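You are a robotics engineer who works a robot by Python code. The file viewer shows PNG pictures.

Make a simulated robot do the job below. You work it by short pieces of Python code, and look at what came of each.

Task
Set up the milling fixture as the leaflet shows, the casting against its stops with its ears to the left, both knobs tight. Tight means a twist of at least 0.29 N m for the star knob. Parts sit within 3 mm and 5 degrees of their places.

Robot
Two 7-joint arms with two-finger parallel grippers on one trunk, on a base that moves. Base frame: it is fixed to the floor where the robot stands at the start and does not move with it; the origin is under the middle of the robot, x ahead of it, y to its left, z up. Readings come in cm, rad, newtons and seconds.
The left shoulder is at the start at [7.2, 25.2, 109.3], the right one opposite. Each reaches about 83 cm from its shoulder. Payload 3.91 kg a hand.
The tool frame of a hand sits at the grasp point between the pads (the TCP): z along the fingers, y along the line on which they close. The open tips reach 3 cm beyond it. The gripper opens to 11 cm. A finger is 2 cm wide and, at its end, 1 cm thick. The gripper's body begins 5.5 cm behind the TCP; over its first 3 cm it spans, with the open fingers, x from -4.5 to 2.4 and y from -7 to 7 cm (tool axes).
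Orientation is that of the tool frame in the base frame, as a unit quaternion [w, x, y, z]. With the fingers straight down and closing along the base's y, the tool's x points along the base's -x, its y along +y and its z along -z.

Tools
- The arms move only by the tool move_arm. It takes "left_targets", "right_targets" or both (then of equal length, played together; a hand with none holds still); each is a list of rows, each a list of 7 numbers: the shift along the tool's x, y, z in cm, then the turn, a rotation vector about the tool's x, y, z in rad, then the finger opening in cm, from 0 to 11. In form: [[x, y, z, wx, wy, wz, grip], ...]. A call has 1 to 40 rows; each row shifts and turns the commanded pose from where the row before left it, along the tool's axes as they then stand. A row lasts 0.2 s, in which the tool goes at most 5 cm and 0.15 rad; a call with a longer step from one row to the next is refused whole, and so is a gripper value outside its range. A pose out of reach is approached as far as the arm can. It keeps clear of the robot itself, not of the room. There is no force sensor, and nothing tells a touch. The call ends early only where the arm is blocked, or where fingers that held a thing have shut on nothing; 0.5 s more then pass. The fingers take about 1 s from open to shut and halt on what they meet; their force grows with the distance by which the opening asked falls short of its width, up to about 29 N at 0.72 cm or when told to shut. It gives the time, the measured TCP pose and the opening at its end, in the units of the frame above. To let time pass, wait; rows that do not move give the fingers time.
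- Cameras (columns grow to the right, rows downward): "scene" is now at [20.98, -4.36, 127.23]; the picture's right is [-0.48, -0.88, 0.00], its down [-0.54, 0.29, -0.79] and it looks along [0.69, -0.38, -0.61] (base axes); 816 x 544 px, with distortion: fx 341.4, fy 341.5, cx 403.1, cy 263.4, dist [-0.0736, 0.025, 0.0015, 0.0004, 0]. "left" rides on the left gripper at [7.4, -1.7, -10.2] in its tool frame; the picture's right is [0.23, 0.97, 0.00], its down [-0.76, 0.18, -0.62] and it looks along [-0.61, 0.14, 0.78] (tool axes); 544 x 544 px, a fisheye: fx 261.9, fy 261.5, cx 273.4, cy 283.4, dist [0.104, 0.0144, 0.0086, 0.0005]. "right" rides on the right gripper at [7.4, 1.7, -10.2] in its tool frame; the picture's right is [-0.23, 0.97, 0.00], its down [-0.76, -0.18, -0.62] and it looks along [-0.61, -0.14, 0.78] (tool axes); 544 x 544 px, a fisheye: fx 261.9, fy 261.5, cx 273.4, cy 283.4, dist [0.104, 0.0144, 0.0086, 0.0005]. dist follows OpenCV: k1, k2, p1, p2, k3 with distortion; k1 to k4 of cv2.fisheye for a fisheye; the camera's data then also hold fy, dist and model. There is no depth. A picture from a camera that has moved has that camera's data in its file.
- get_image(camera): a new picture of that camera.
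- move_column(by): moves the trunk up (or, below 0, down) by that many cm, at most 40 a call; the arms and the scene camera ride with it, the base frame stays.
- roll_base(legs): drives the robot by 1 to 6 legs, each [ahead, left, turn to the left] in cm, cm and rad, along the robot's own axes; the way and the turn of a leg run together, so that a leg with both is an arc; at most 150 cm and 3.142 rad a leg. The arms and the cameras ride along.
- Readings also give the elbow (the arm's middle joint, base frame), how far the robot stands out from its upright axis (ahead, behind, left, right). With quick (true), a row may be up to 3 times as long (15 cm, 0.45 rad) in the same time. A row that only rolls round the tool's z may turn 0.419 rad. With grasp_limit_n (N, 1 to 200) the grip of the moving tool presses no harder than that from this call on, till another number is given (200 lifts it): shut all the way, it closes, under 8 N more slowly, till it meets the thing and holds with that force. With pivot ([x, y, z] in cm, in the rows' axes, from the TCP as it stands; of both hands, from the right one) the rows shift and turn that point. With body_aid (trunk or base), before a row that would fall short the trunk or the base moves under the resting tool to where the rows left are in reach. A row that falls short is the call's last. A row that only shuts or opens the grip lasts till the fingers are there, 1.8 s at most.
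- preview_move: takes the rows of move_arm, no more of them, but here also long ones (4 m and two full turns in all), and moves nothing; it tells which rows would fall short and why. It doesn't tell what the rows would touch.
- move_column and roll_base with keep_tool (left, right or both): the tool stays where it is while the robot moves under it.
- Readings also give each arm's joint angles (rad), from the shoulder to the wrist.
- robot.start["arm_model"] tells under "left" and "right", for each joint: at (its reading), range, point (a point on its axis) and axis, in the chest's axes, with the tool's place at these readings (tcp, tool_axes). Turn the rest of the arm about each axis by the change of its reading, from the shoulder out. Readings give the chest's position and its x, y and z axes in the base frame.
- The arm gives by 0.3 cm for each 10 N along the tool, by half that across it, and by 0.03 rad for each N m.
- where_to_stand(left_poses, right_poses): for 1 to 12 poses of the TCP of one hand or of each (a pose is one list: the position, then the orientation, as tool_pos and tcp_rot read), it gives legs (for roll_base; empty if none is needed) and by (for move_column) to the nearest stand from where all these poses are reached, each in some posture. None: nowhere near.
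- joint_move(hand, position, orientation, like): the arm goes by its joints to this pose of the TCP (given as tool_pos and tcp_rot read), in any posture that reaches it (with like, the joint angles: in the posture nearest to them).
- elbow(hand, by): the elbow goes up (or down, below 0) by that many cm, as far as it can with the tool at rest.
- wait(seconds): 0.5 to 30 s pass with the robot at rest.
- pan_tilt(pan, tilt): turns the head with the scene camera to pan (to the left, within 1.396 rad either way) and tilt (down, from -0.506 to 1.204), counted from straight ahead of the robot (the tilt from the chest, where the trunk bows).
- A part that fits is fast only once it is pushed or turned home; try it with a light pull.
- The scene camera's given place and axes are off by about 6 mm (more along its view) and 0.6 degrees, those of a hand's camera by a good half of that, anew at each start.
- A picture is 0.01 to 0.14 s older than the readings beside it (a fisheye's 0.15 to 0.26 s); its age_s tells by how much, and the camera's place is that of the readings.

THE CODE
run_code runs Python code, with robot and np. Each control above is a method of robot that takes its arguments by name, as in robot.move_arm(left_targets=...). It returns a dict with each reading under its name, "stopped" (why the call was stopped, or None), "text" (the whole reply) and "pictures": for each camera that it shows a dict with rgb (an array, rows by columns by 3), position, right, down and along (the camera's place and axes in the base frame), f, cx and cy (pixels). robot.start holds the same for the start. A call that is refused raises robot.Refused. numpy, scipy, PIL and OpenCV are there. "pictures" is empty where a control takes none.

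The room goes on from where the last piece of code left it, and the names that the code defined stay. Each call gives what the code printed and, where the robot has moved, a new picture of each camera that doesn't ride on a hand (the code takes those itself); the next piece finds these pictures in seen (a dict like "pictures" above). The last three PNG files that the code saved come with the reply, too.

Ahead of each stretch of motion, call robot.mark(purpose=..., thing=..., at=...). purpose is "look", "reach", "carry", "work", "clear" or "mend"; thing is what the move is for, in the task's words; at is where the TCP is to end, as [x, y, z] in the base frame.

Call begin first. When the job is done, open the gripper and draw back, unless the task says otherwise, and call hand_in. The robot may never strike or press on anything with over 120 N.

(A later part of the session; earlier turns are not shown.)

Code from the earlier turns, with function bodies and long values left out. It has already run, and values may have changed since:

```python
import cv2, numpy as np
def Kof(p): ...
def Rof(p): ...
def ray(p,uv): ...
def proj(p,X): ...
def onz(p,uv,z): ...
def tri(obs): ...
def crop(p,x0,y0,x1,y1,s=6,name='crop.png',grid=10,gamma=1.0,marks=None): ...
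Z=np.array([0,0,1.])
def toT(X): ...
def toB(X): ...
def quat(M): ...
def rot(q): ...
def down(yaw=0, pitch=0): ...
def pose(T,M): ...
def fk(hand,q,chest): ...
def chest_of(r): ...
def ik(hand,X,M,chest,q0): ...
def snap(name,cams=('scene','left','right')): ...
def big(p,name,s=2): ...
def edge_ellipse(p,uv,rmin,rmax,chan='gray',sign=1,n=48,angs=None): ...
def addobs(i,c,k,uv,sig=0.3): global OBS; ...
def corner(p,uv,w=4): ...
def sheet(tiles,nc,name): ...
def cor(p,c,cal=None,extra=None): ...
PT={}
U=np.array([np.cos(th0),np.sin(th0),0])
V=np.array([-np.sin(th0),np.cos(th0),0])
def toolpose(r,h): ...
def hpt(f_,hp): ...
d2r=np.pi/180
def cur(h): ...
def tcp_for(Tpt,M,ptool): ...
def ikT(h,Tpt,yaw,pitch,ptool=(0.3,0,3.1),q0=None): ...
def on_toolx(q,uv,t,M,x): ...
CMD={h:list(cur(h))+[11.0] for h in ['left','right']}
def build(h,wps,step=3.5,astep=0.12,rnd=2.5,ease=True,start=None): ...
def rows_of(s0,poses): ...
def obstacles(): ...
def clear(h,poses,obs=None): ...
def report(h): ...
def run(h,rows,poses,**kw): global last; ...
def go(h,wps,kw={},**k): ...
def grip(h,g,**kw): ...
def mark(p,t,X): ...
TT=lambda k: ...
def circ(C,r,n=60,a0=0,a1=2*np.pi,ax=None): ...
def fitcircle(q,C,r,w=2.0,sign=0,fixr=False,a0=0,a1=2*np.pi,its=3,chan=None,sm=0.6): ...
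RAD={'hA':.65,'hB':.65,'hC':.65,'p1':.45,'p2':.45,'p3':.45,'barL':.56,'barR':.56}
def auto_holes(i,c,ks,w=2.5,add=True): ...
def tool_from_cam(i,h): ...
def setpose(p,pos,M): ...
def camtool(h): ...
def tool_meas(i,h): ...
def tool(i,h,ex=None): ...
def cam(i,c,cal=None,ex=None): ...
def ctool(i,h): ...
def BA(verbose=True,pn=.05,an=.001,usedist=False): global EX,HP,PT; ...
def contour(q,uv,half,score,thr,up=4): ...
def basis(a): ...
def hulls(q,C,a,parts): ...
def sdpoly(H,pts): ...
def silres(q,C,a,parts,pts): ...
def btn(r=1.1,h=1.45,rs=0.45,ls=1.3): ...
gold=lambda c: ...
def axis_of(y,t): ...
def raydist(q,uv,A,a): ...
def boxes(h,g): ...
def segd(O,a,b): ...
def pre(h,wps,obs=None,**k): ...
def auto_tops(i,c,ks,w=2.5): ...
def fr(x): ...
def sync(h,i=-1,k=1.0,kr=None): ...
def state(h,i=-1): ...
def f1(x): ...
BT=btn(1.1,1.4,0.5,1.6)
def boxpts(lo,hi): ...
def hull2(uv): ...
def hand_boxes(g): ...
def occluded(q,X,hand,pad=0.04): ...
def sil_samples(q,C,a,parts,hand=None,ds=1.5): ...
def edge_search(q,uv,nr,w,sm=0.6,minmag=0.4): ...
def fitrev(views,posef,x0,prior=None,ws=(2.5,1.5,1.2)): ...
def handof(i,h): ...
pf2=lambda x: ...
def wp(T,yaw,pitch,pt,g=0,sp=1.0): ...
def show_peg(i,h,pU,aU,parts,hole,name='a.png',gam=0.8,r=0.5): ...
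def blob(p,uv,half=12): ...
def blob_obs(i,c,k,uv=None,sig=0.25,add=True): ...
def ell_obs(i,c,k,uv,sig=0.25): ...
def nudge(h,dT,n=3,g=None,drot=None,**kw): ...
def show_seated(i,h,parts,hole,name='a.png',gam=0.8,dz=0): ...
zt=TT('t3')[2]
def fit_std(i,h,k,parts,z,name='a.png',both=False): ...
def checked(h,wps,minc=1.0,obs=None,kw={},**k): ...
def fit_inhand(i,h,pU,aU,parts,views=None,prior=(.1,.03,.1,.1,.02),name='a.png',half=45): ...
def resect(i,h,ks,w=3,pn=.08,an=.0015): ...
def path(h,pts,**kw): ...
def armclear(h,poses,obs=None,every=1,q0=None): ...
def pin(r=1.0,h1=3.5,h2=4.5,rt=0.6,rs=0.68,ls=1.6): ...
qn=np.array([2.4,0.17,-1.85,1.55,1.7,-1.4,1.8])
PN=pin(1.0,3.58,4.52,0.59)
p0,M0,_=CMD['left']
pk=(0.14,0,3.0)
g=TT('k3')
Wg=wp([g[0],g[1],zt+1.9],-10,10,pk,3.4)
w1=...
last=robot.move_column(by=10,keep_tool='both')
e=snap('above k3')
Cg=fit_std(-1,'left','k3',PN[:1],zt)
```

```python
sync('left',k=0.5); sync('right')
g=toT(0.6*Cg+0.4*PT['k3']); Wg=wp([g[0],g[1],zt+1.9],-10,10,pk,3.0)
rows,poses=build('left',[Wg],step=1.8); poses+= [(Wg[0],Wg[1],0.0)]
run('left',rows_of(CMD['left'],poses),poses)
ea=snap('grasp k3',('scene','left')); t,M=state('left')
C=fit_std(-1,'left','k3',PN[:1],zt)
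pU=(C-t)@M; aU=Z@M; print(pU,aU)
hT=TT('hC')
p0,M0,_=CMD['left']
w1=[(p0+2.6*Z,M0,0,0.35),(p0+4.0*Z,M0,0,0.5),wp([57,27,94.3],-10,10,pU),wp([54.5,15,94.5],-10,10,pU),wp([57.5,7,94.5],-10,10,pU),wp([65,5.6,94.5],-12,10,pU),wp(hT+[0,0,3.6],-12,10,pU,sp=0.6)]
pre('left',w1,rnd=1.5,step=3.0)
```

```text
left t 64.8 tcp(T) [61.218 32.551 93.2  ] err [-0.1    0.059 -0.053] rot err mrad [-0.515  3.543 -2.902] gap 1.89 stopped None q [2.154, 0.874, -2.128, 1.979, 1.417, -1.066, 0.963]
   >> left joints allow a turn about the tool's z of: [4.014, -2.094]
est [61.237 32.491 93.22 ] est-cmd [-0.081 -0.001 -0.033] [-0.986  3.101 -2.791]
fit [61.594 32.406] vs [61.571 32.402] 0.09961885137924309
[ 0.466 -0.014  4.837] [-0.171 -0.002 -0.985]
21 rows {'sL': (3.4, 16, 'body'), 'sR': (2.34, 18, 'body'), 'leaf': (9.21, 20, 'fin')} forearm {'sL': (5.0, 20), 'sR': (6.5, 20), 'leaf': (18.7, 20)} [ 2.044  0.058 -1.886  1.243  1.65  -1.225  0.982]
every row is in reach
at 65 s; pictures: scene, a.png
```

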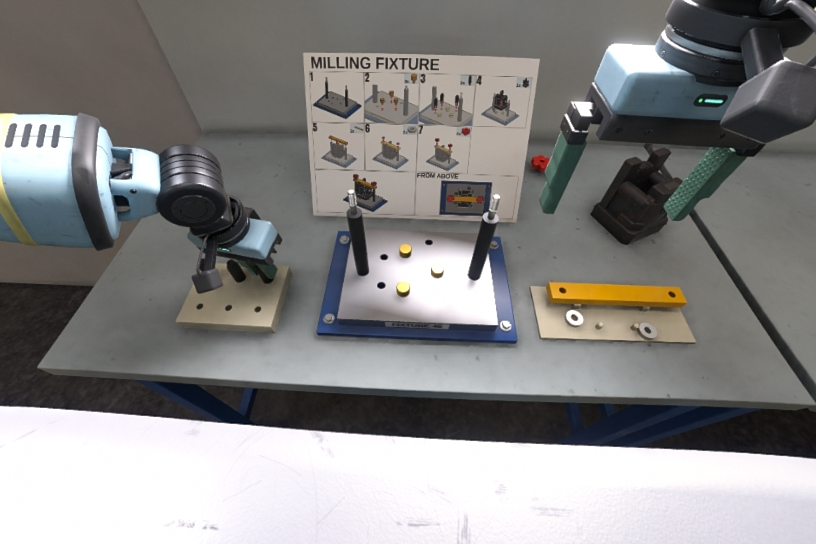

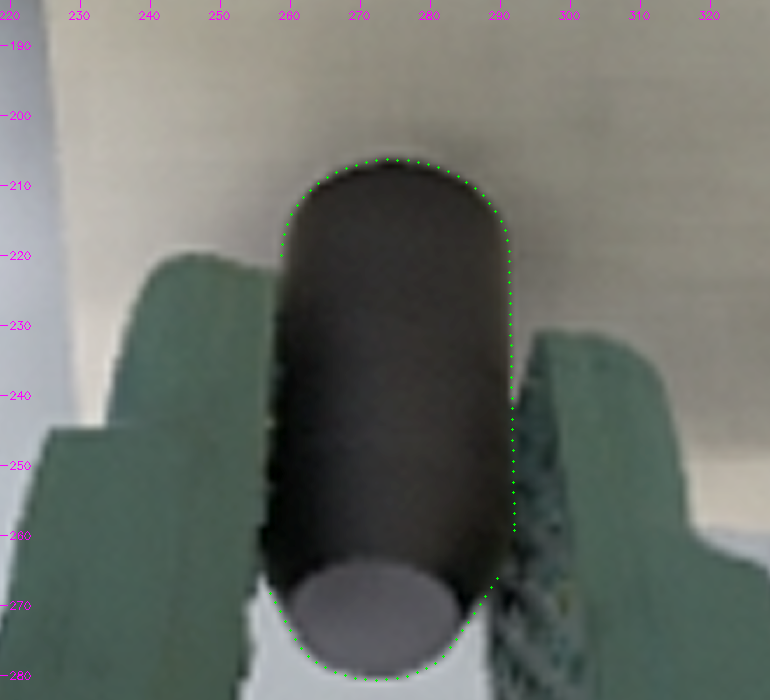

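```python
def checked(h,wps,minc=1.0,obs=None,kw={},hold=0,**k):
    rows,poses=build(h,wps,**k); c=clear(h,poses,obs); a,qe=armclear(h,poses,obs); print(len(rows),c,a,qe)
    poses=poses+[poses[-1]]*hold; rows=rows_of(CMD[h],poses)
    assert min(v[0] for v in c.values())>minc and min(v[0] for v in a.values())>minc
    tx=robot.preview_move(**{h+'_targets':rows})['text']; assert 'every row is in reach' in tx,tx
    return run(h,rows,poses,**kw)
w1[-1]=wp(hT+[0,0,3.2],-12,10,pU,sp=0.6)
mark('carry','first stop pin to the rear large hole',wp(hT,-12,10,pU)[0])
checked('left',w1,rnd=1.5,step=3.0,hold=1)
e=snap('hover hC',('scene','left')); t,M=resect(-1,'left',['hA','hB','hC'])
print('tip-hole old',toT(t+M@(pU-1.8*aU)-PT['hC']))
hd=handof(-1,'left')
pf=lambda x:(t+M@pU,M@aU,pin(1.0,3.58,4.52,0.59,x[0],x[1]))
x,E,res=fitrev([(cam(-1,'left'),hd)],pf,[0.68,1.8]); print(x,res)
show_peg(-1,'left',pU,aU,pin(1.0,3.58,4.52,0.59,0.68,1.8),'hC','b.png'); big(e['left'],'left.png')
```

```text
21 {'sL': (3.38, 16, 'body'), 'sR': (2.28, 18, 'body'), 'leaf': (8.99, 20, 'fin')} {'sL': (4.7, 20), 'sR': (6.2, 20), 'leaf': (18.5, 20)} [ 2.038  0.057 -1.89   1.242  1.646 -1.22   0.983]
left t 69.3 tcp(T) [70.13  4.77 97.35] err [ 0.074 -0.008 -0.074] rot err mrad [-3.197 -0.359  0.442] gap 1.89 stopped None q [2.03, 0.052, -1.89, 1.232, 1.646, -1.216, 0.981]
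   >> left joints allow a turn about the tool's z of: [3.84, -2.094]
30 left hA d [ 0.153 -0.052] r 0.707 res 0.07 60
30 left hB d [ 0.102 -0.057] r 0.693 res 0.08 60
30 left hC d [ 0.163 -0.001] r 0.744 res 0.31 60
resect [-0.138  0.004  0.104] 2.5312946342003384
est [69.979  4.713 97.441] est-cmd [-0.077 -0.065  0.018] [-2.488  0.474  1.848]
tip-hole old [-0.074 -0.08   1.418]
[0.674 1.815] 0.188788883808209
at 69 s; pictures: scene, b.png, left.png
```

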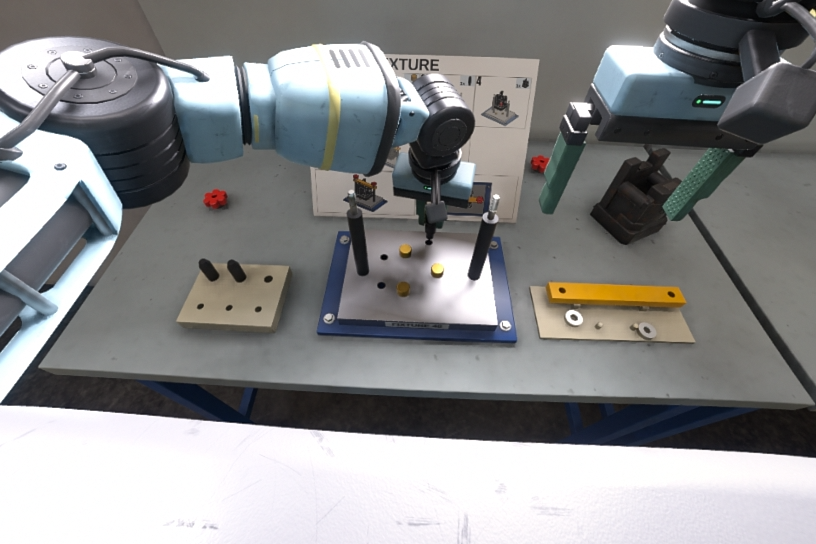

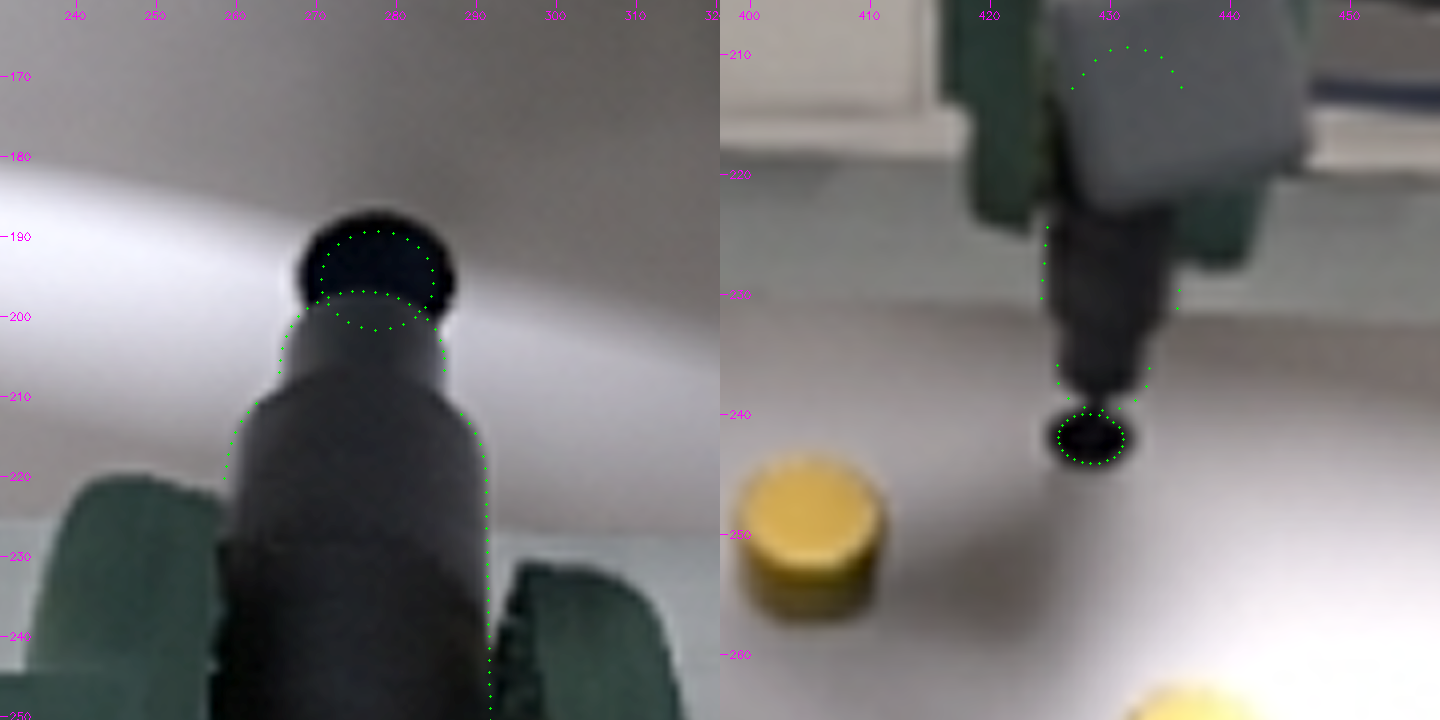

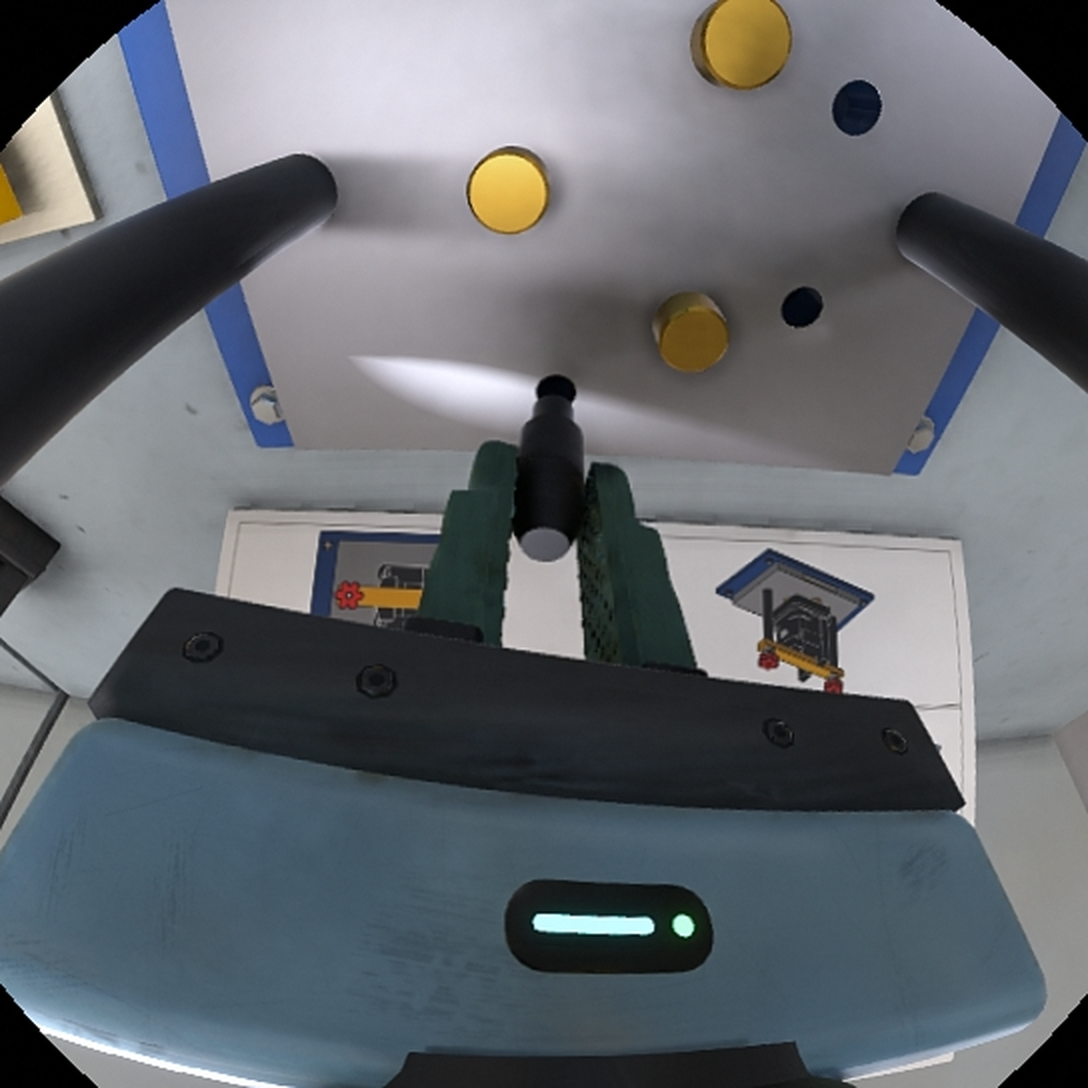

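```python
PN=pin(1.0,3.58,4.52,0.59,0.68,1.8)
def insert(hole,off,L,parts,kc=0.8,press=0.25,into=0.5):
    cx,cy=-kc*off[0],-kc*off[1]; h=off[2]
    pts=[(cx,cy,-0.35*h),(cx,cy,-0.75*h),(cx,cy,-h),(cx,cy,-h-into/2),(cx,cy,-h-into)]
    path('left',pts)
    e=snap('mouth '+hole,('scene','left')); t,M=state('left')
    o=toT(t+M@(pU-L*aU)-PT[hole]); print('tip-hole',o)
    show_peg(-1,'left',pU,aU,parts,hole,'a.png',r=RAD[hole])
    hd=handof(-1,'left'); x,E,res=fitrev([(cam(-1,'left'),hd)],lambda x:(t+M@(pU+x[0]*aU),M@aU,parts[:1]),[0.],ws=(4,2,1.2)); print('slid',x)
    if o[2]+x[0]<-0.3:
        d=-(L+o[2])-press
        path('left',[(0,0,d*.35),(0,0,d*.7),(0,0,d*.9),(0,0,d),(0,0,d)])
        e=snap('home '+hole,('scene','left')); t,M=state('left'); print('underside',toT(t+M@pU-PT[hole]))
        show_seated(-1,'left',parts,hole,'b.png'); return True
    return False
insert('hC',(-0.074,-0.08,1.40),1.8,PN)
```

```text
left t 70.6 tcp(T) [70.186  4.763 95.48 ] err [ 0.071 -0.079 -0.044] rot err mrad [-2.167  4.134  1.287] gap 1.89 stopped None q [1.997, 0.049, -1.901, 1.222, 1.623, -1.196, 0.981]
   >> left joints allow a turn about the tool's z of: [3.84, -2.269]
est [70.146  4.802 95.48 ] est-cmd [ 0.032 -0.04  -0.043] [-1.908  2.998  1.355]
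tip-hole [ 0.077  0.013 -0.544]
slid [-0.008]
left t 71.7 tcp(T) [70.137  4.876 94.21 ] err [0.022 0.034 0.192] rot err mrad [-0.815 -1.864  0.673] gap 1.89 stopped None q [1.974, 0.045, -1.909, 1.216, 1.6, -1.178, 0.988]
   >> left joints allow a turn about the tool's z of: [3.84, -2.269]
est [70.086  4.844 94.182] est-cmd [-0.029  0.001  0.164] [-1.824 -2.026  0.985]
underside [ 0.04   0.057 -0.04 ]
at 72 s; pictures: scene, a.png, b.png
```

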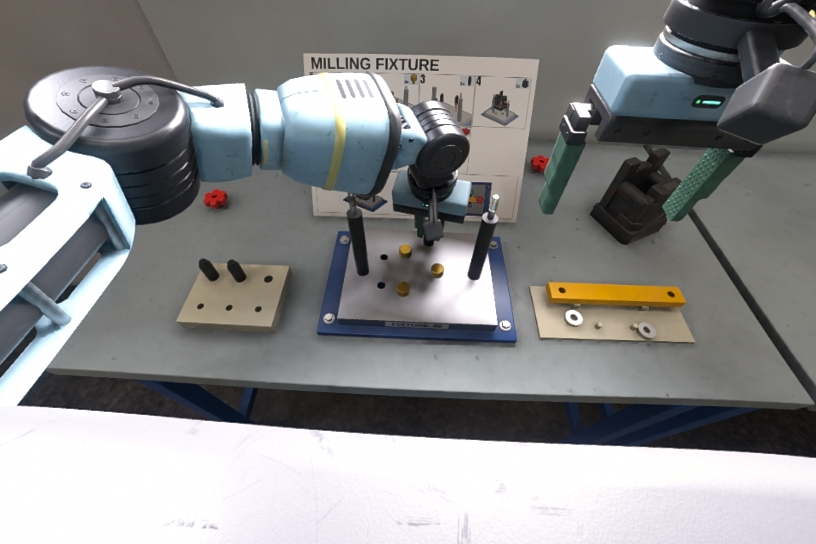

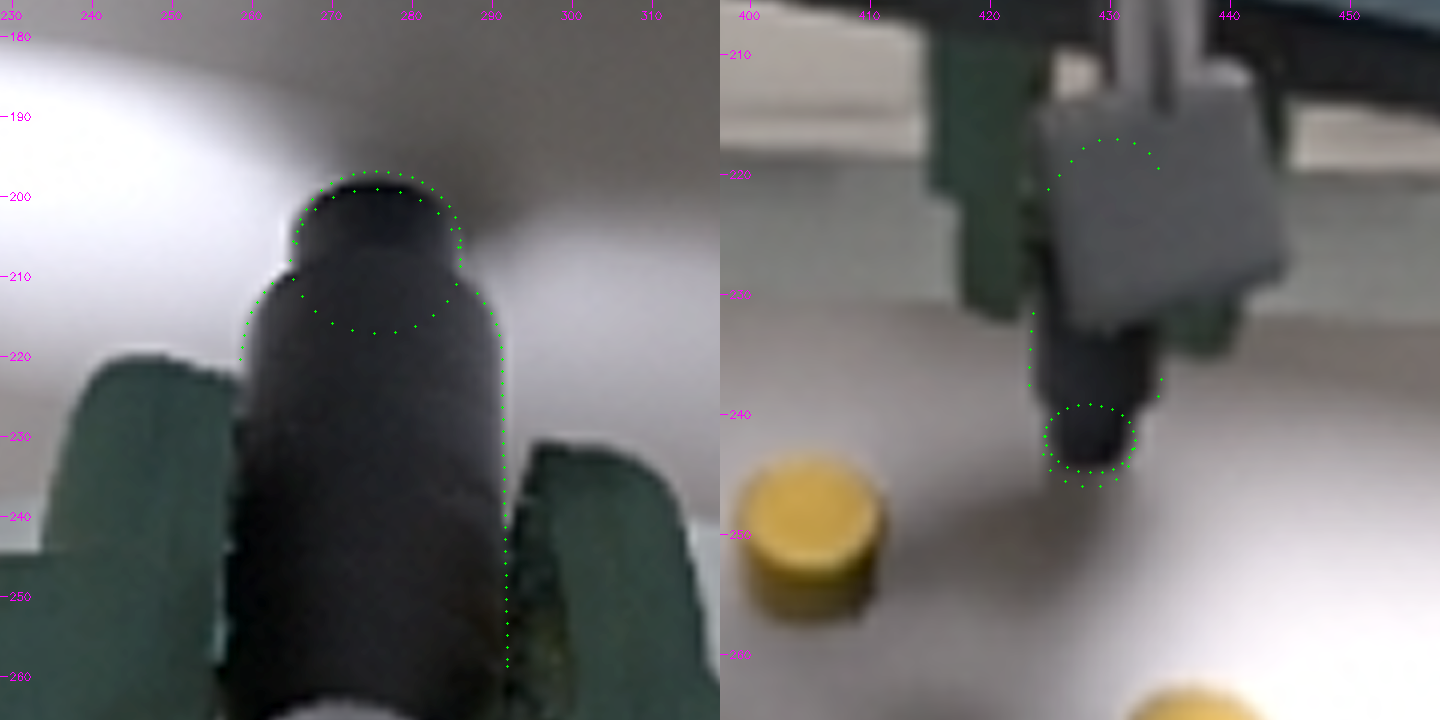

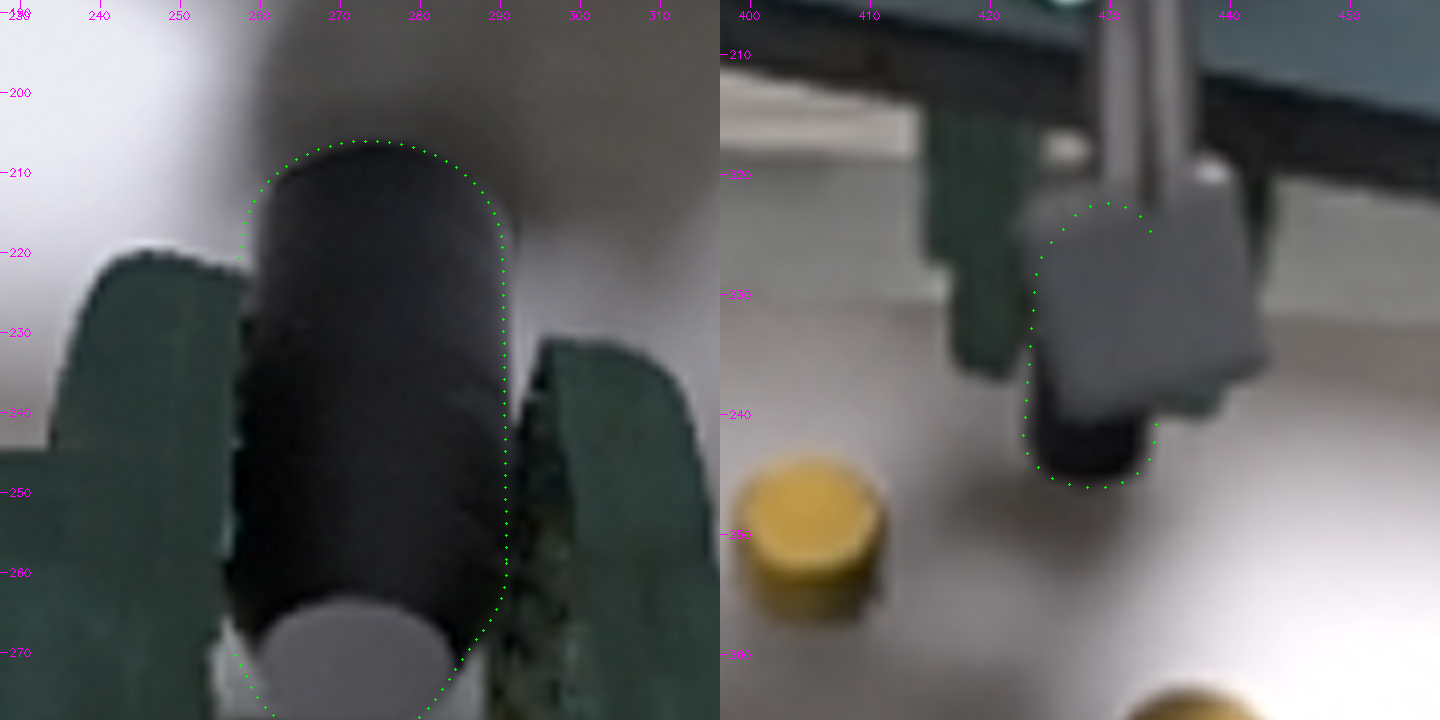

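```python
mark('work','first stop pin: press home and try with a light pull',CMD['left'][0])
path('left',[(0,0,-0.35),(0,0,-0.35)],grasp_limit_n=22)
e=snap('pressed',('left',)); t,M=state('left'); print('underside',toT(t+M@pU-PT['hC']))
path('left',[(0,0,0.45),(0,0,0.85),(0,0,0.85),(0,0,0.85)])
e=snap('pulled',('left','scene')); t,M=resect(-1,'left',['hA','hB']); print('underside',toT(t+M@pU-PT['hC']))
hd=handof(-1,'left'); x,E,res=fitrev([(cam(-1,'left'),hd)],lambda x:(t+M@(pU+x[0]*aU),M@aU,PN[:1]),[0.],ws=(4,2,1.2)); print('slid',x)
show_seated(-1,'left',PN,'hC','b.png')
```

```text
left t 72.2 tcp(T) [70.125  4.892 94.21 ] err [0.01  0.05  0.542] rot err mrad [-4.263 -4.684  0.429] gap 1.88 stopped None q [1.972, 0.047, -1.908, 1.218, 1.597, -1.175, 0.988]
   >> left joints allow a turn about the tool's z of: [3.84, -2.269]
est [70.084  4.802 94.249] est-cmd [-0.031 -0.04   0.581] [-5.081 -4.67   0.08 ]
underside [ 0.051 -0.001  0.027]
left t 73.1 tcp(T) [70.209  4.881 94.45 ] err [ 0.094  0.039 -0.068] rot err mrad [-2.93  -2.342  2.326] gap 1.88 stopped None q [1.99, 0.044, -1.923, 1.22, 1.62, -1.171, 0.988]
   >> left joints allow a turn about the tool's z of: [3.84, -2.269]
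34 left hA d [0.065 0.099] r 0.713 res 0.08 60
34 left hB d [0.063 0.1  ] r 0.703 res 0.1 60
resect [-0.061 -0.095 -0.002] 0.9793952972687539
est [70.096  4.807 94.455] est-cmd [-0.019 -0.036 -0.063] [-2.693 -1.406  1.915]
underside [0.047 0.016 0.232]
slid [-0.005]
at 73 s; pictures: scene, b.png
```

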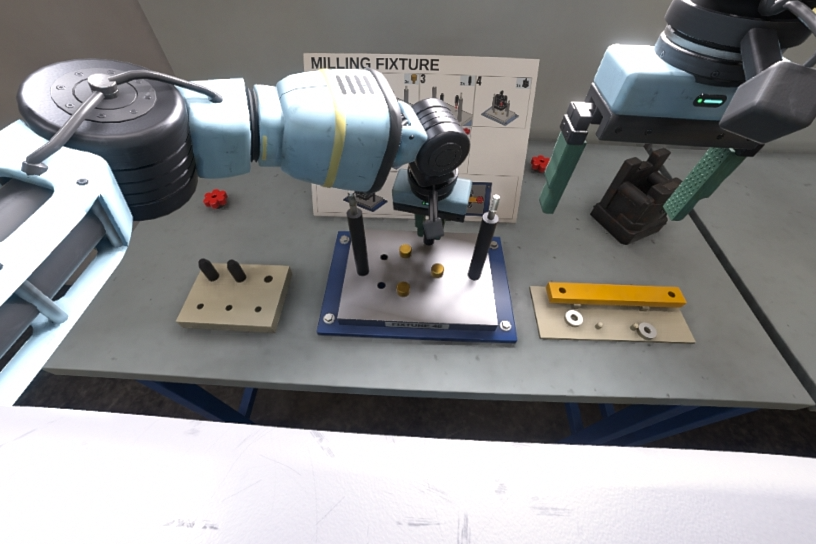

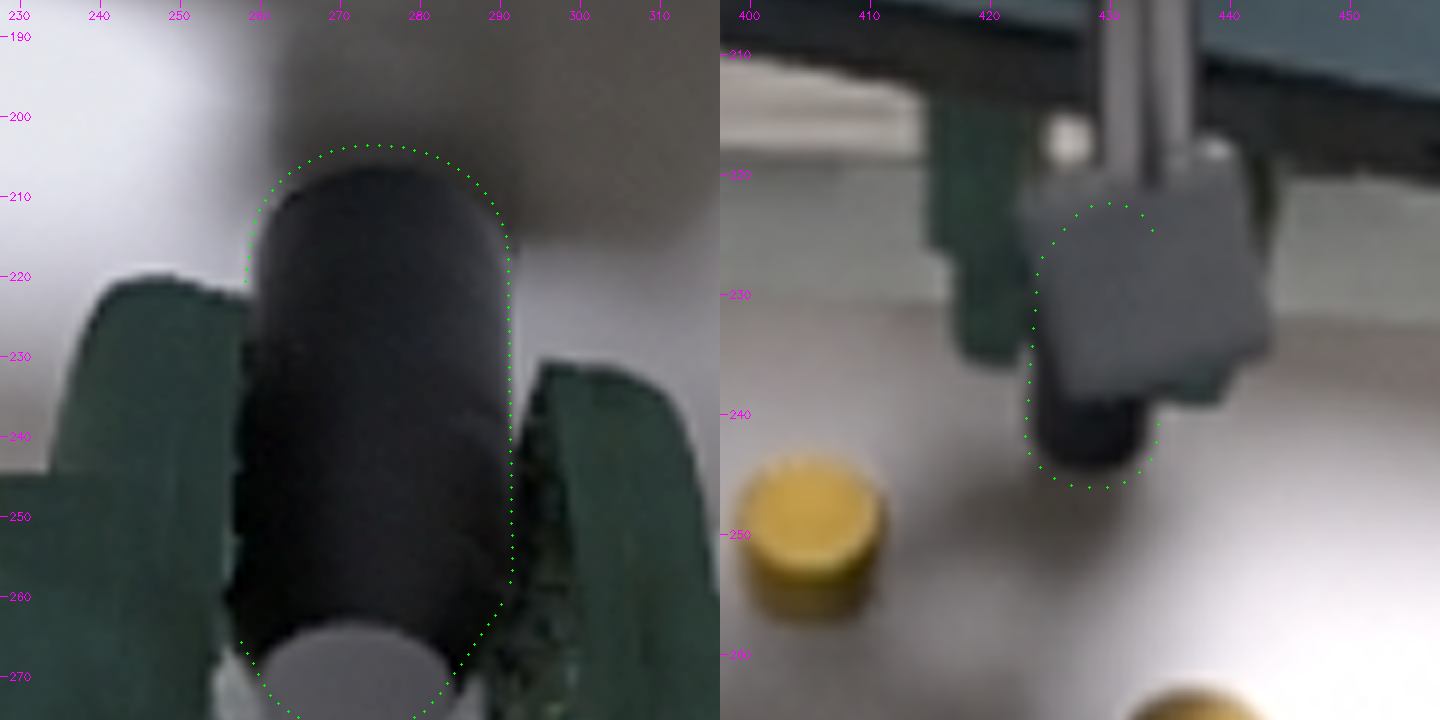

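```python
path('left',[(0,0,-0.35,0),(0,0,-0.35,0)],grasp_limit_n=15)
mark('clear','first stop pin',CMD['left'][0]+4*Z)
grip('left',3.3)
p0,M0,_=CMD['left']
pk2=(0.33,0,3.0)
g=TT('k2'); Wg=wp([g[0],g[1],zt+1.9],50,23,pk2,3.3)
mark('reach','second stop pin in the tray',Wg[0])
w1=[(p0+2.0*Z-2.5*U+0.5*V,M0,3.3,0.7),wp([62,6,95],-8,10,pk2,3.3),wp([56.5,8,95.5],0,12,pk2,3.3),wp([54.5,16,96],15,16,pk2,3.3),wp([56.5,29,95.5],35,21,pk2,3.3),(Wg[0]+3.2*Z,Wg[1],3.3,0.8)]
checked('left',w1,rnd=1.5,minc=0.8)
e=snap('above k2',('scene','left')); state('left')
Cg=fit_std(-1,'left','k2',PN[:1],zt)
q=cam(-1,'scene'); crop(q,370,215,470,305,9,'b.png',marks=np.vstack([sil_samples(q,PT[k],Z,BT[:1])[0] for k in ['p1','p2','p3']]+[sil_samples(q,PT['hC'],Z,PN[:1])[0]]))
```

```text
left t 73.8 tcp(T) [70.123  4.878 94.22 ] err [0.008 0.036 0.052] rot err mrad [ 6.961 -0.111  1.307] gap 1.89 stopped None q [1.986, 0.035, -1.927, 1.21, 1.618, -1.176, 0.986]
   >> left joints allow a turn about the tool's z of: [3.84, -2.269]
left t 74.4 tcp(T) [70.171  4.701 94.1  ] err [ 0.056 -0.142 -0.068] rot err mrad [ 6.961 -0.111  1.307] gap 3.33 stopped None q [1.984, 0.035, -1.927, 1.21, 1.616, -1.175, 0.986]
   >> left joints allow a turn about the tool's z of: [3.84, -2.269]
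16 {'sL': (3.21, 2, 'body'), 'sR': (2.11, 2, 'body'), 'leaf': (7.98, 0, 'fin')} {'sL': (2.4, 0), 'sR': (4.5, 0), 'leaf': (17.6, 0)} [ 2.274  0.813 -2.221  2.059  1.254 -1.328  2.163]
left t 78.1 tcp(T) [60.741 36.845 96.42 ] err [-0.293  0.117  0.055] rot err mrad [ 1.098 -4.487  2.897] gap 3.33 stopped None q [2.244, 0.838, -2.18, 2.072, 1.236, -1.36, 2.161]
   >> left joints allow a turn about the tool's z of: [5.236, -0.873]
est [60.739 36.826 96.439] est-cmd [-0.294  0.098  0.074] [ 0.432 -3.449  3.227]
fit [61.67  37.674] vs [61.592 37.393] 0.19296803648249428
at 78 s; pictures: scene, a.png, b.png
```

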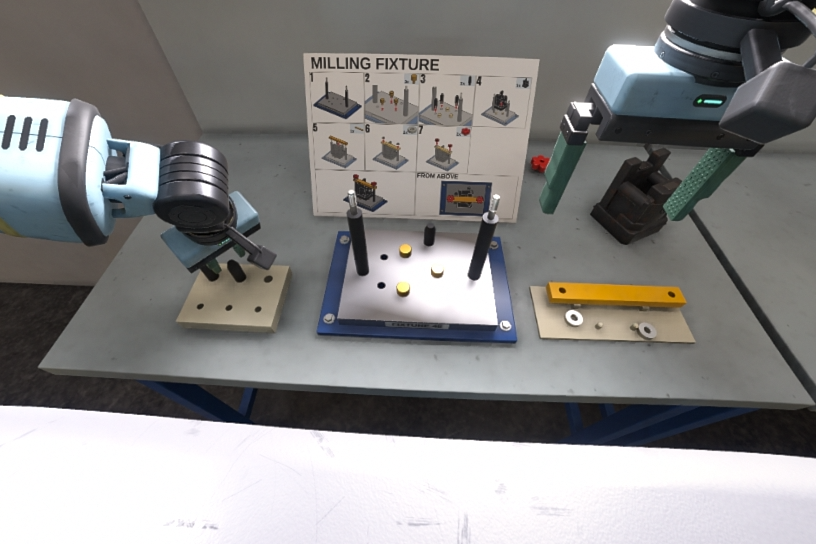

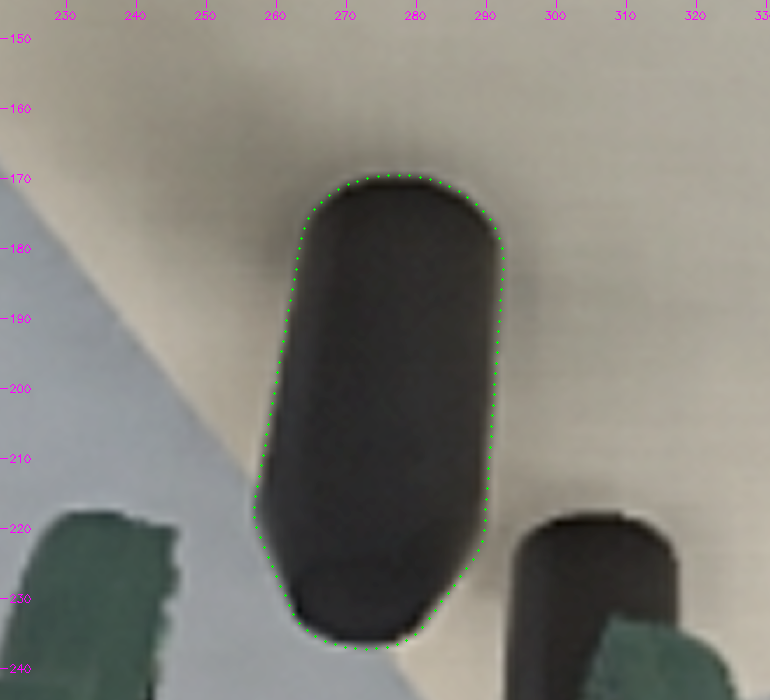

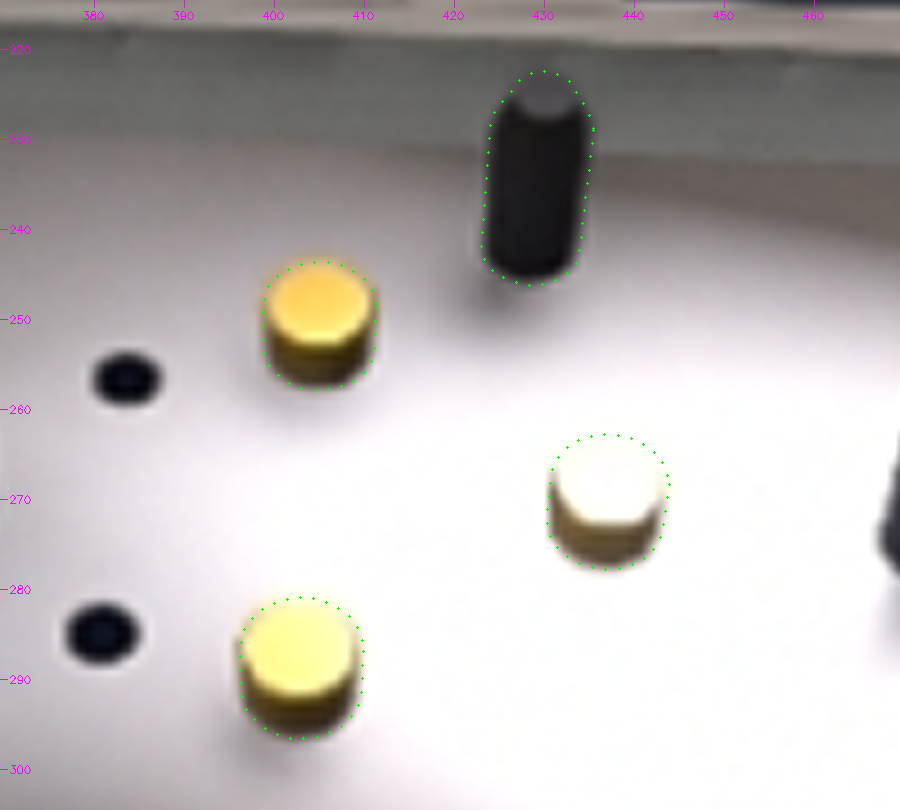

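```python
sync('left',k=0.4)
g=toT(0.3*Cg+0.7*PT['k2']); Wg=wp([g[0],g[1],zt+1.9],50,23,pk2,3.0)
rows,poses=build('left',[Wg],step=1.8); poses+= [(Wg[0],Wg[1],0.0)]
run('left',rows_of(CMD['left'],poses),poses)
ea=snap('grasp k2',('scene','left')); t,M=state('left')
C=fit_std(-1,'left','k2',PN[:1],zt)
pU=(C-t)@M; aU=Z@M; print(pU,aU)
hT=TT('hB')
p0,M0,_=CMD['left']
ob=obstacles(); ob['pinC']=np.array([[*(PT['hC']+z*Z),1.0] for z in (1,2,3,3.6)]); ob['k1']=np.array([[*(PT['k1']-z*Z),1.0] for z in (0.9,2,3)])
w1=[(p0+2.6*Z,M0,0,0.35),(p0+4.0*Z,M0,0,0.5),wp([66,35.5,94.5],65,23,pU),wp([71.5,30,95],90,23,pU),wp([71.8,16,95],102,23,pU),wp([70,12.0,94],103,23,pU),wp(hT+[0,0,3.0],103,23,pU,sp=0.5)]
pre('left',w1,obs=ob,rnd=1.5,step=3.0)
pre('left',w1+[wp(hT,103,23,pU)],obs=ob,rnd=1.5,step=3.0)
```

```text
left t 80.1 tcp(T) [61.059 36.874 93.32 ] err [0.001 0.062 0.155] rot err mrad [2.715 5.747 2.45 ] gap 1.91 stopped None q [2.136, 0.829, -2.143, 2.023, 1.173, -1.353, 2.159]
   >> left joints allow a turn about the tool's z of: [5.236, -0.873]
est [61.208 36.834 93.311] est-cmd [0.151 0.022 0.146] [4.217 7.974 2.168]
fit [61.707 37.464] vs [61.592 37.393] 0.2846140264996961
[ 1.18  -0.023  4.86 ] [-0.389  0.009 -0.921]
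20 rows {'sL': (1.62, 19, 'fin'), 'sR': (4.92, 19, 'brk'), 'leaf': (8.14, 13, 'fin'), 'pinC': (6.36, 16, 'fin'), 'k1': (1.61, 1, 'fin')} forearm {'sL': (3.8, 19), 'sR': (5.5, 19), 'leaf': (13.4, 14), 'pinC': (15.5, 19), 'k1': (16.3, 0)} [ 2.006 -0.006 -1.912  1.116  1.71  -1.698  2.889]
every row is in reach
21 rows {'sL': (1.62, 19, 'fin'), 'sR': (4.52, 20, 'brk'), 'leaf': (8.13, 13, 'fin'), 'pinC': (5.35, 20, 'body'), 'k1': (1.61, 1, 'fin')} forearm {'sL': (1.4, 20), 'sR': (3.8, 20), 'leaf': (13.4, 14), 'pinC': (12.4, 20), 'k1': (16.3, 0)} [ 1.956 -0.018 -1.937  1.091  1.683 -1.657  2.889]
every row is in reach
at 80 s; pictures: scene, a.png
```

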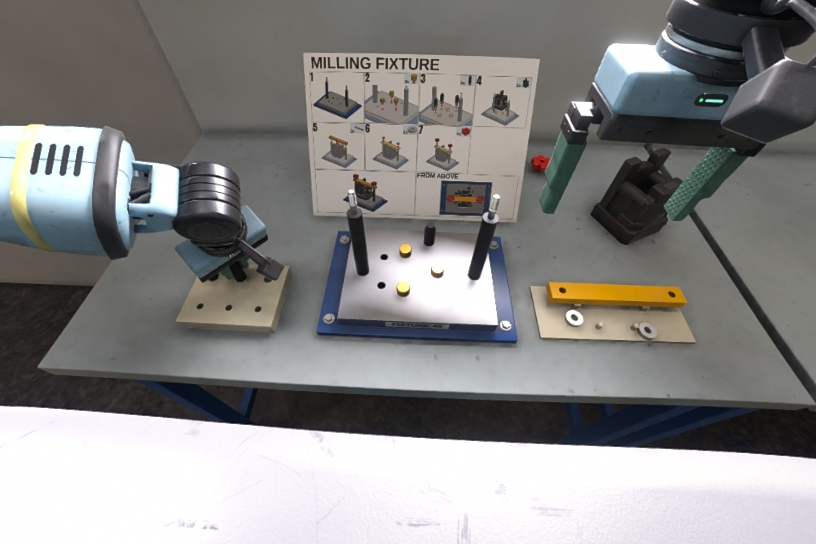

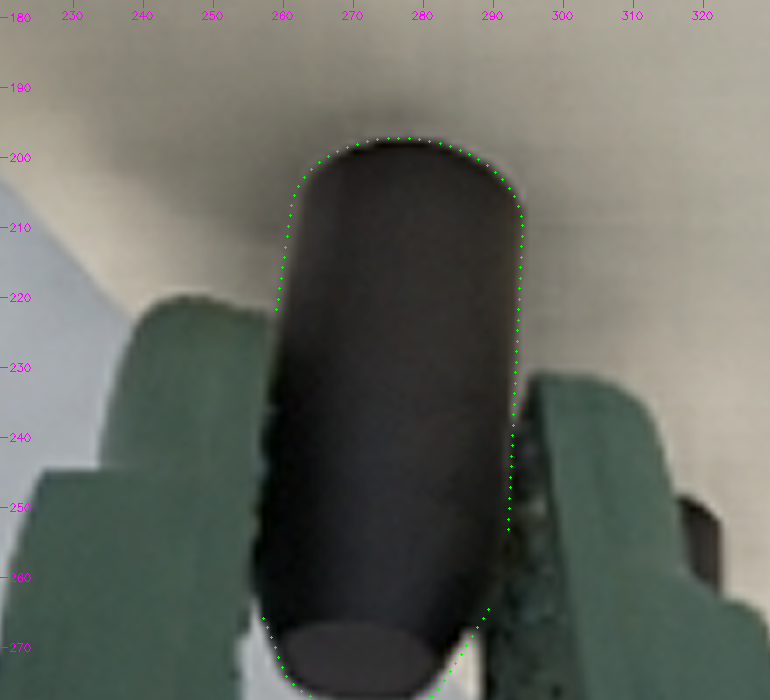

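```python
mark('carry','second stop pin to the rear left large hole',wp(hT,103,23,pU)[0])
checked('left',w1,obs=ob,rnd=1.5,step=3.0,hold=1)
e=snap('hover hB',('scene','left')); t,M=resect(-1,'left',['hA','hB'])
print('tip-hole old',toT(t+M@(pU-1.8*aU)-PT['hB']),armclear('left',[wp(hT,103,23,pU)[:3]]))
pU2,aU2=fit_inhand(-1,'left',pU,aU,PN,half=60)
print('tip-hole',toT(t+M@(pU2-1.8*aU2)-PT['hB']),'axis',toT(M@aU2))
show_peg(-1,'left',pU,aU,PN,'hB','b.png',r=.69); big(e['left'],'left.png')
```

```text
20 {'sL': (1.62, 19, 'fin'), 'sR': (4.92, 19, 'brk'), 'leaf': (8.14, 13, 'fin'), 'pinC': (6.36, 16, 'fin'), 'k1': (1.61, 1, 'fin')} {'sL': (3.8, 19), 'sR': (5.5, 19), 'leaf': (13.4, 14), 'pinC': (15.5, 19), 'k1': (16.3, 0)} [ 2.006 -0.006 -1.912  1.116  1.71  -1.698  2.889]
left t 84.5 tcp(T) [67.147 11.78  97.38 ] err [ 0.37  -0.017  0.06 ] rot err mrad [-0.136 -1.256 -4.587] gap 1.91 stopped None q [1.995, -0.012, -1.902, 1.091, 1.696, -1.705, 2.871]
   >> left joints allow a turn about the tool's z of: [5.76, -0.175]
37 left hA d [-0.032  0.105] r 0.696 res 0.11 60
37 left hB d [-0.063  0.116] r 0.706 res 0.14 57
resect [ 0.06  -0.12   0.016] 1.7960414545699894
est [67.184 11.585 97.354] est-cmd [ 0.407 -0.212  0.034] [-0.256 -0.741 -3.78 ]
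tip-hole old [ 0.429 -0.207  1.234] ({'sL': (1.3, 0), 'sR': (3.8, 0), 'leaf': (14.8, 0)}, array([ 1.946, -0.018, -1.926,  1.083,  1.671, -1.663,  2.884]))
inhand [ 1.053  0.023  5.111  0.027 -0.01 ] res 0.23974098317529205
tip-hole [ 0.329 -0.059  1.053] axis [-0.005  0.025  1.   ]
at 85 s; pictures: scene, a.png, b.png, left.png
```

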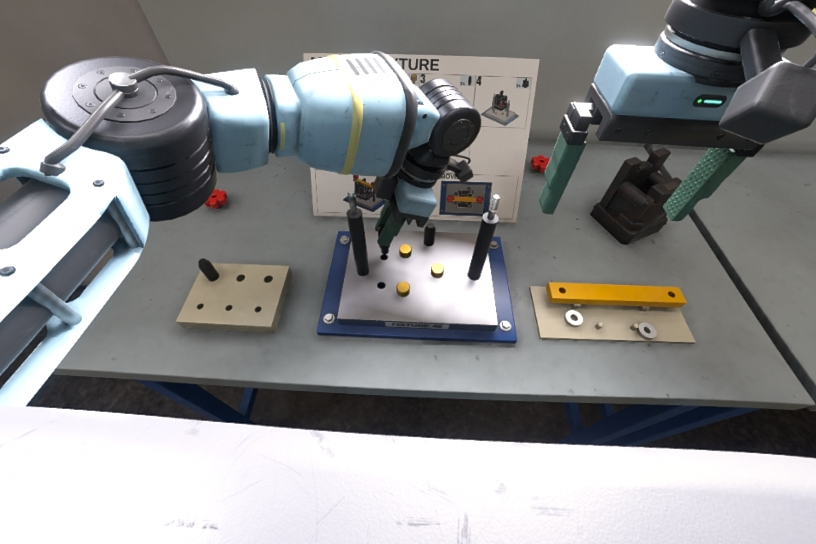

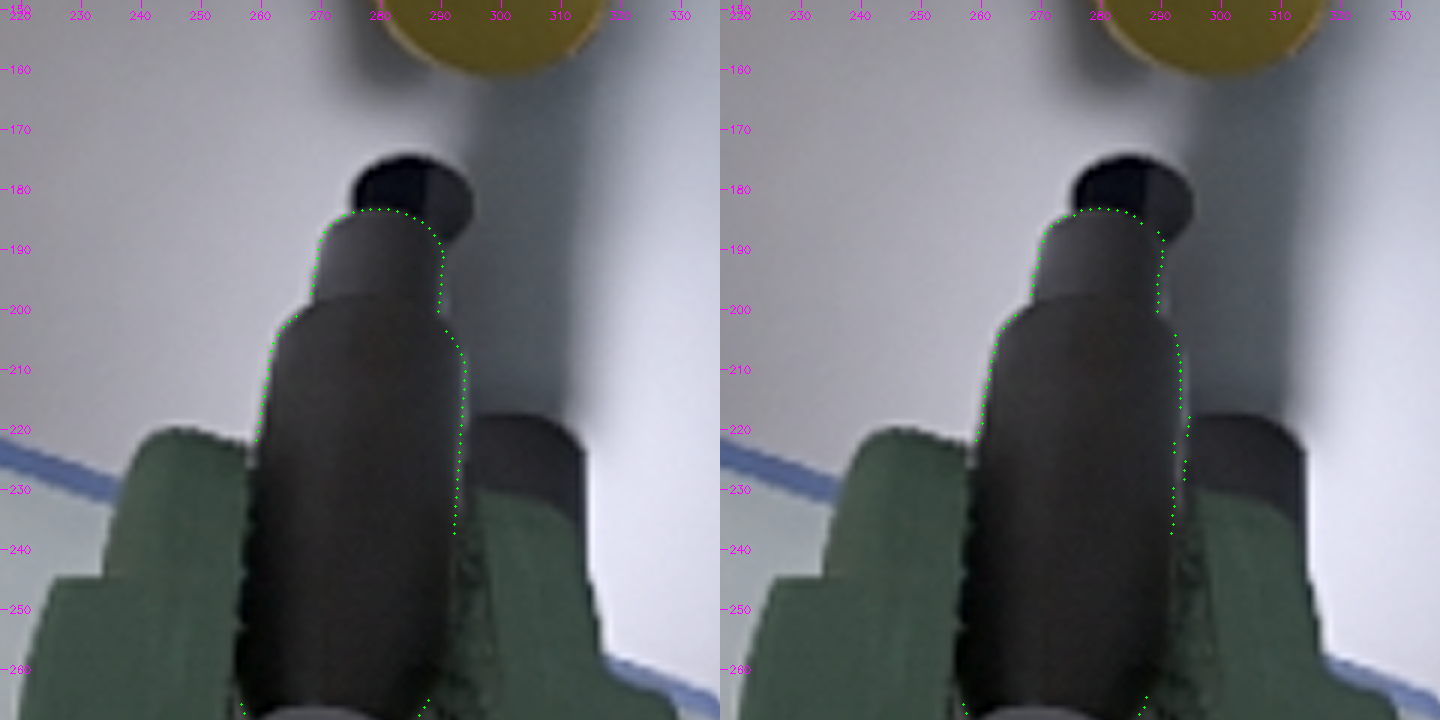

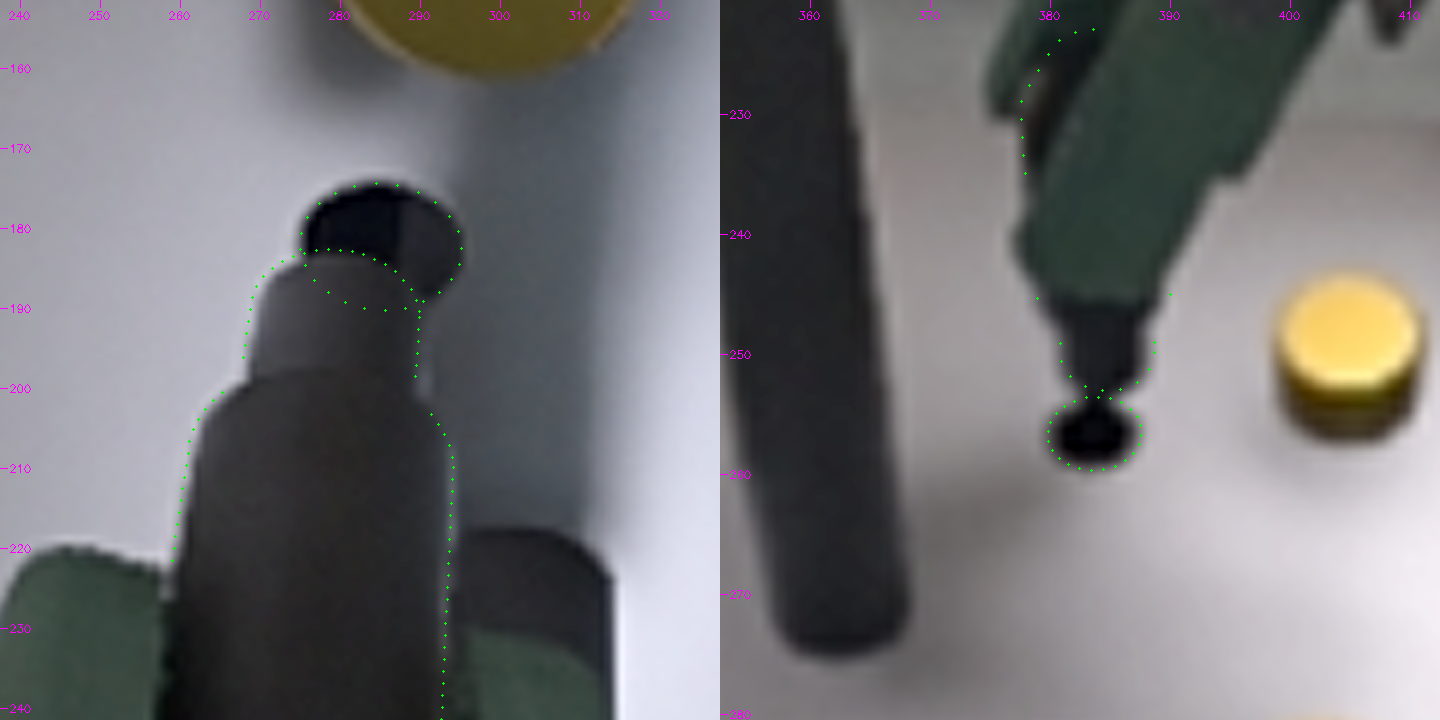

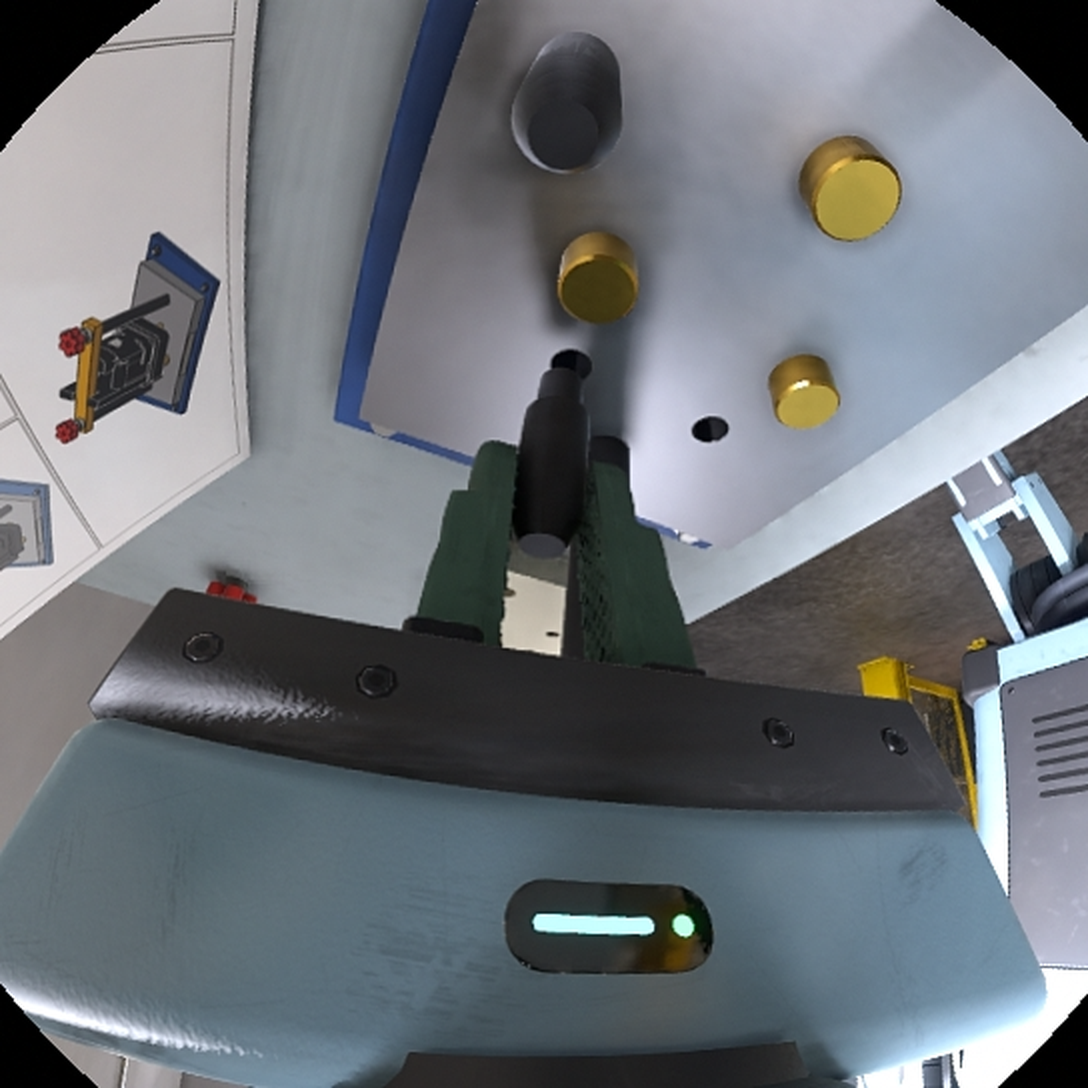

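```python
pU=pU+[-0.03,0.02,0.03]; aU=aU*[1,0,1]; aU/=np.linalg.norm(aU)
path('left',[(-0.22,0.12,-0.35),(-0.32,0.15,-0.75),(-0.32,0.15,-0.88),(-0.32,0.15,-0.88)])
e=snap('low hB',('scene','left')); t,M=resect(-1,'left',['hA'])
off=toT(t+M@(pU-1.8*aU)-PT['hB']); print('tip-hole',off)
q=cam(-1,'left'); d=toT(q['position']-PT['hB']); a0=np.arctan2(d[1],d[0])
C,r,res,pts=fitcircle(q,PT['hB'],0.7,w=2,sign=1,fixr=True,a0=a0-1.1,a1=a0+1.1); print('arc',toT(C-PT['hB']),res)
show_peg(-1,'left',pU,aU,PN,'hB','b.png',r=.69)
```

```text
left t 85.4 tcp(T) [66.582 11.927 96.45 ] err [ 0.125 -0.02   0.01 ] rot err mrad [ 0.768  0.078 -1.543] gap 1.91 stopped None q [1.984, 0.0, -1.906, 1.122, 1.688, -1.693, 2.894]
   >> left joints allow a turn about the tool's z of: [5.76, -0.175]
38 left hA d [-0.013  0.015] r 0.701 res 0.1 60
resect [ 0.005 -0.007 -0.009] 0.013659524042093807
est [66.527 11.841 96.501] est-cmd [ 0.069 -0.106  0.061] [ 0.372 -0.407 -1.64 ]
tip-hole [-0.276  0.084  0.366]
arc [-0.027  0.013  0.   ] 0.1072958164684732
at 85 s; pictures: scene, b.png
```

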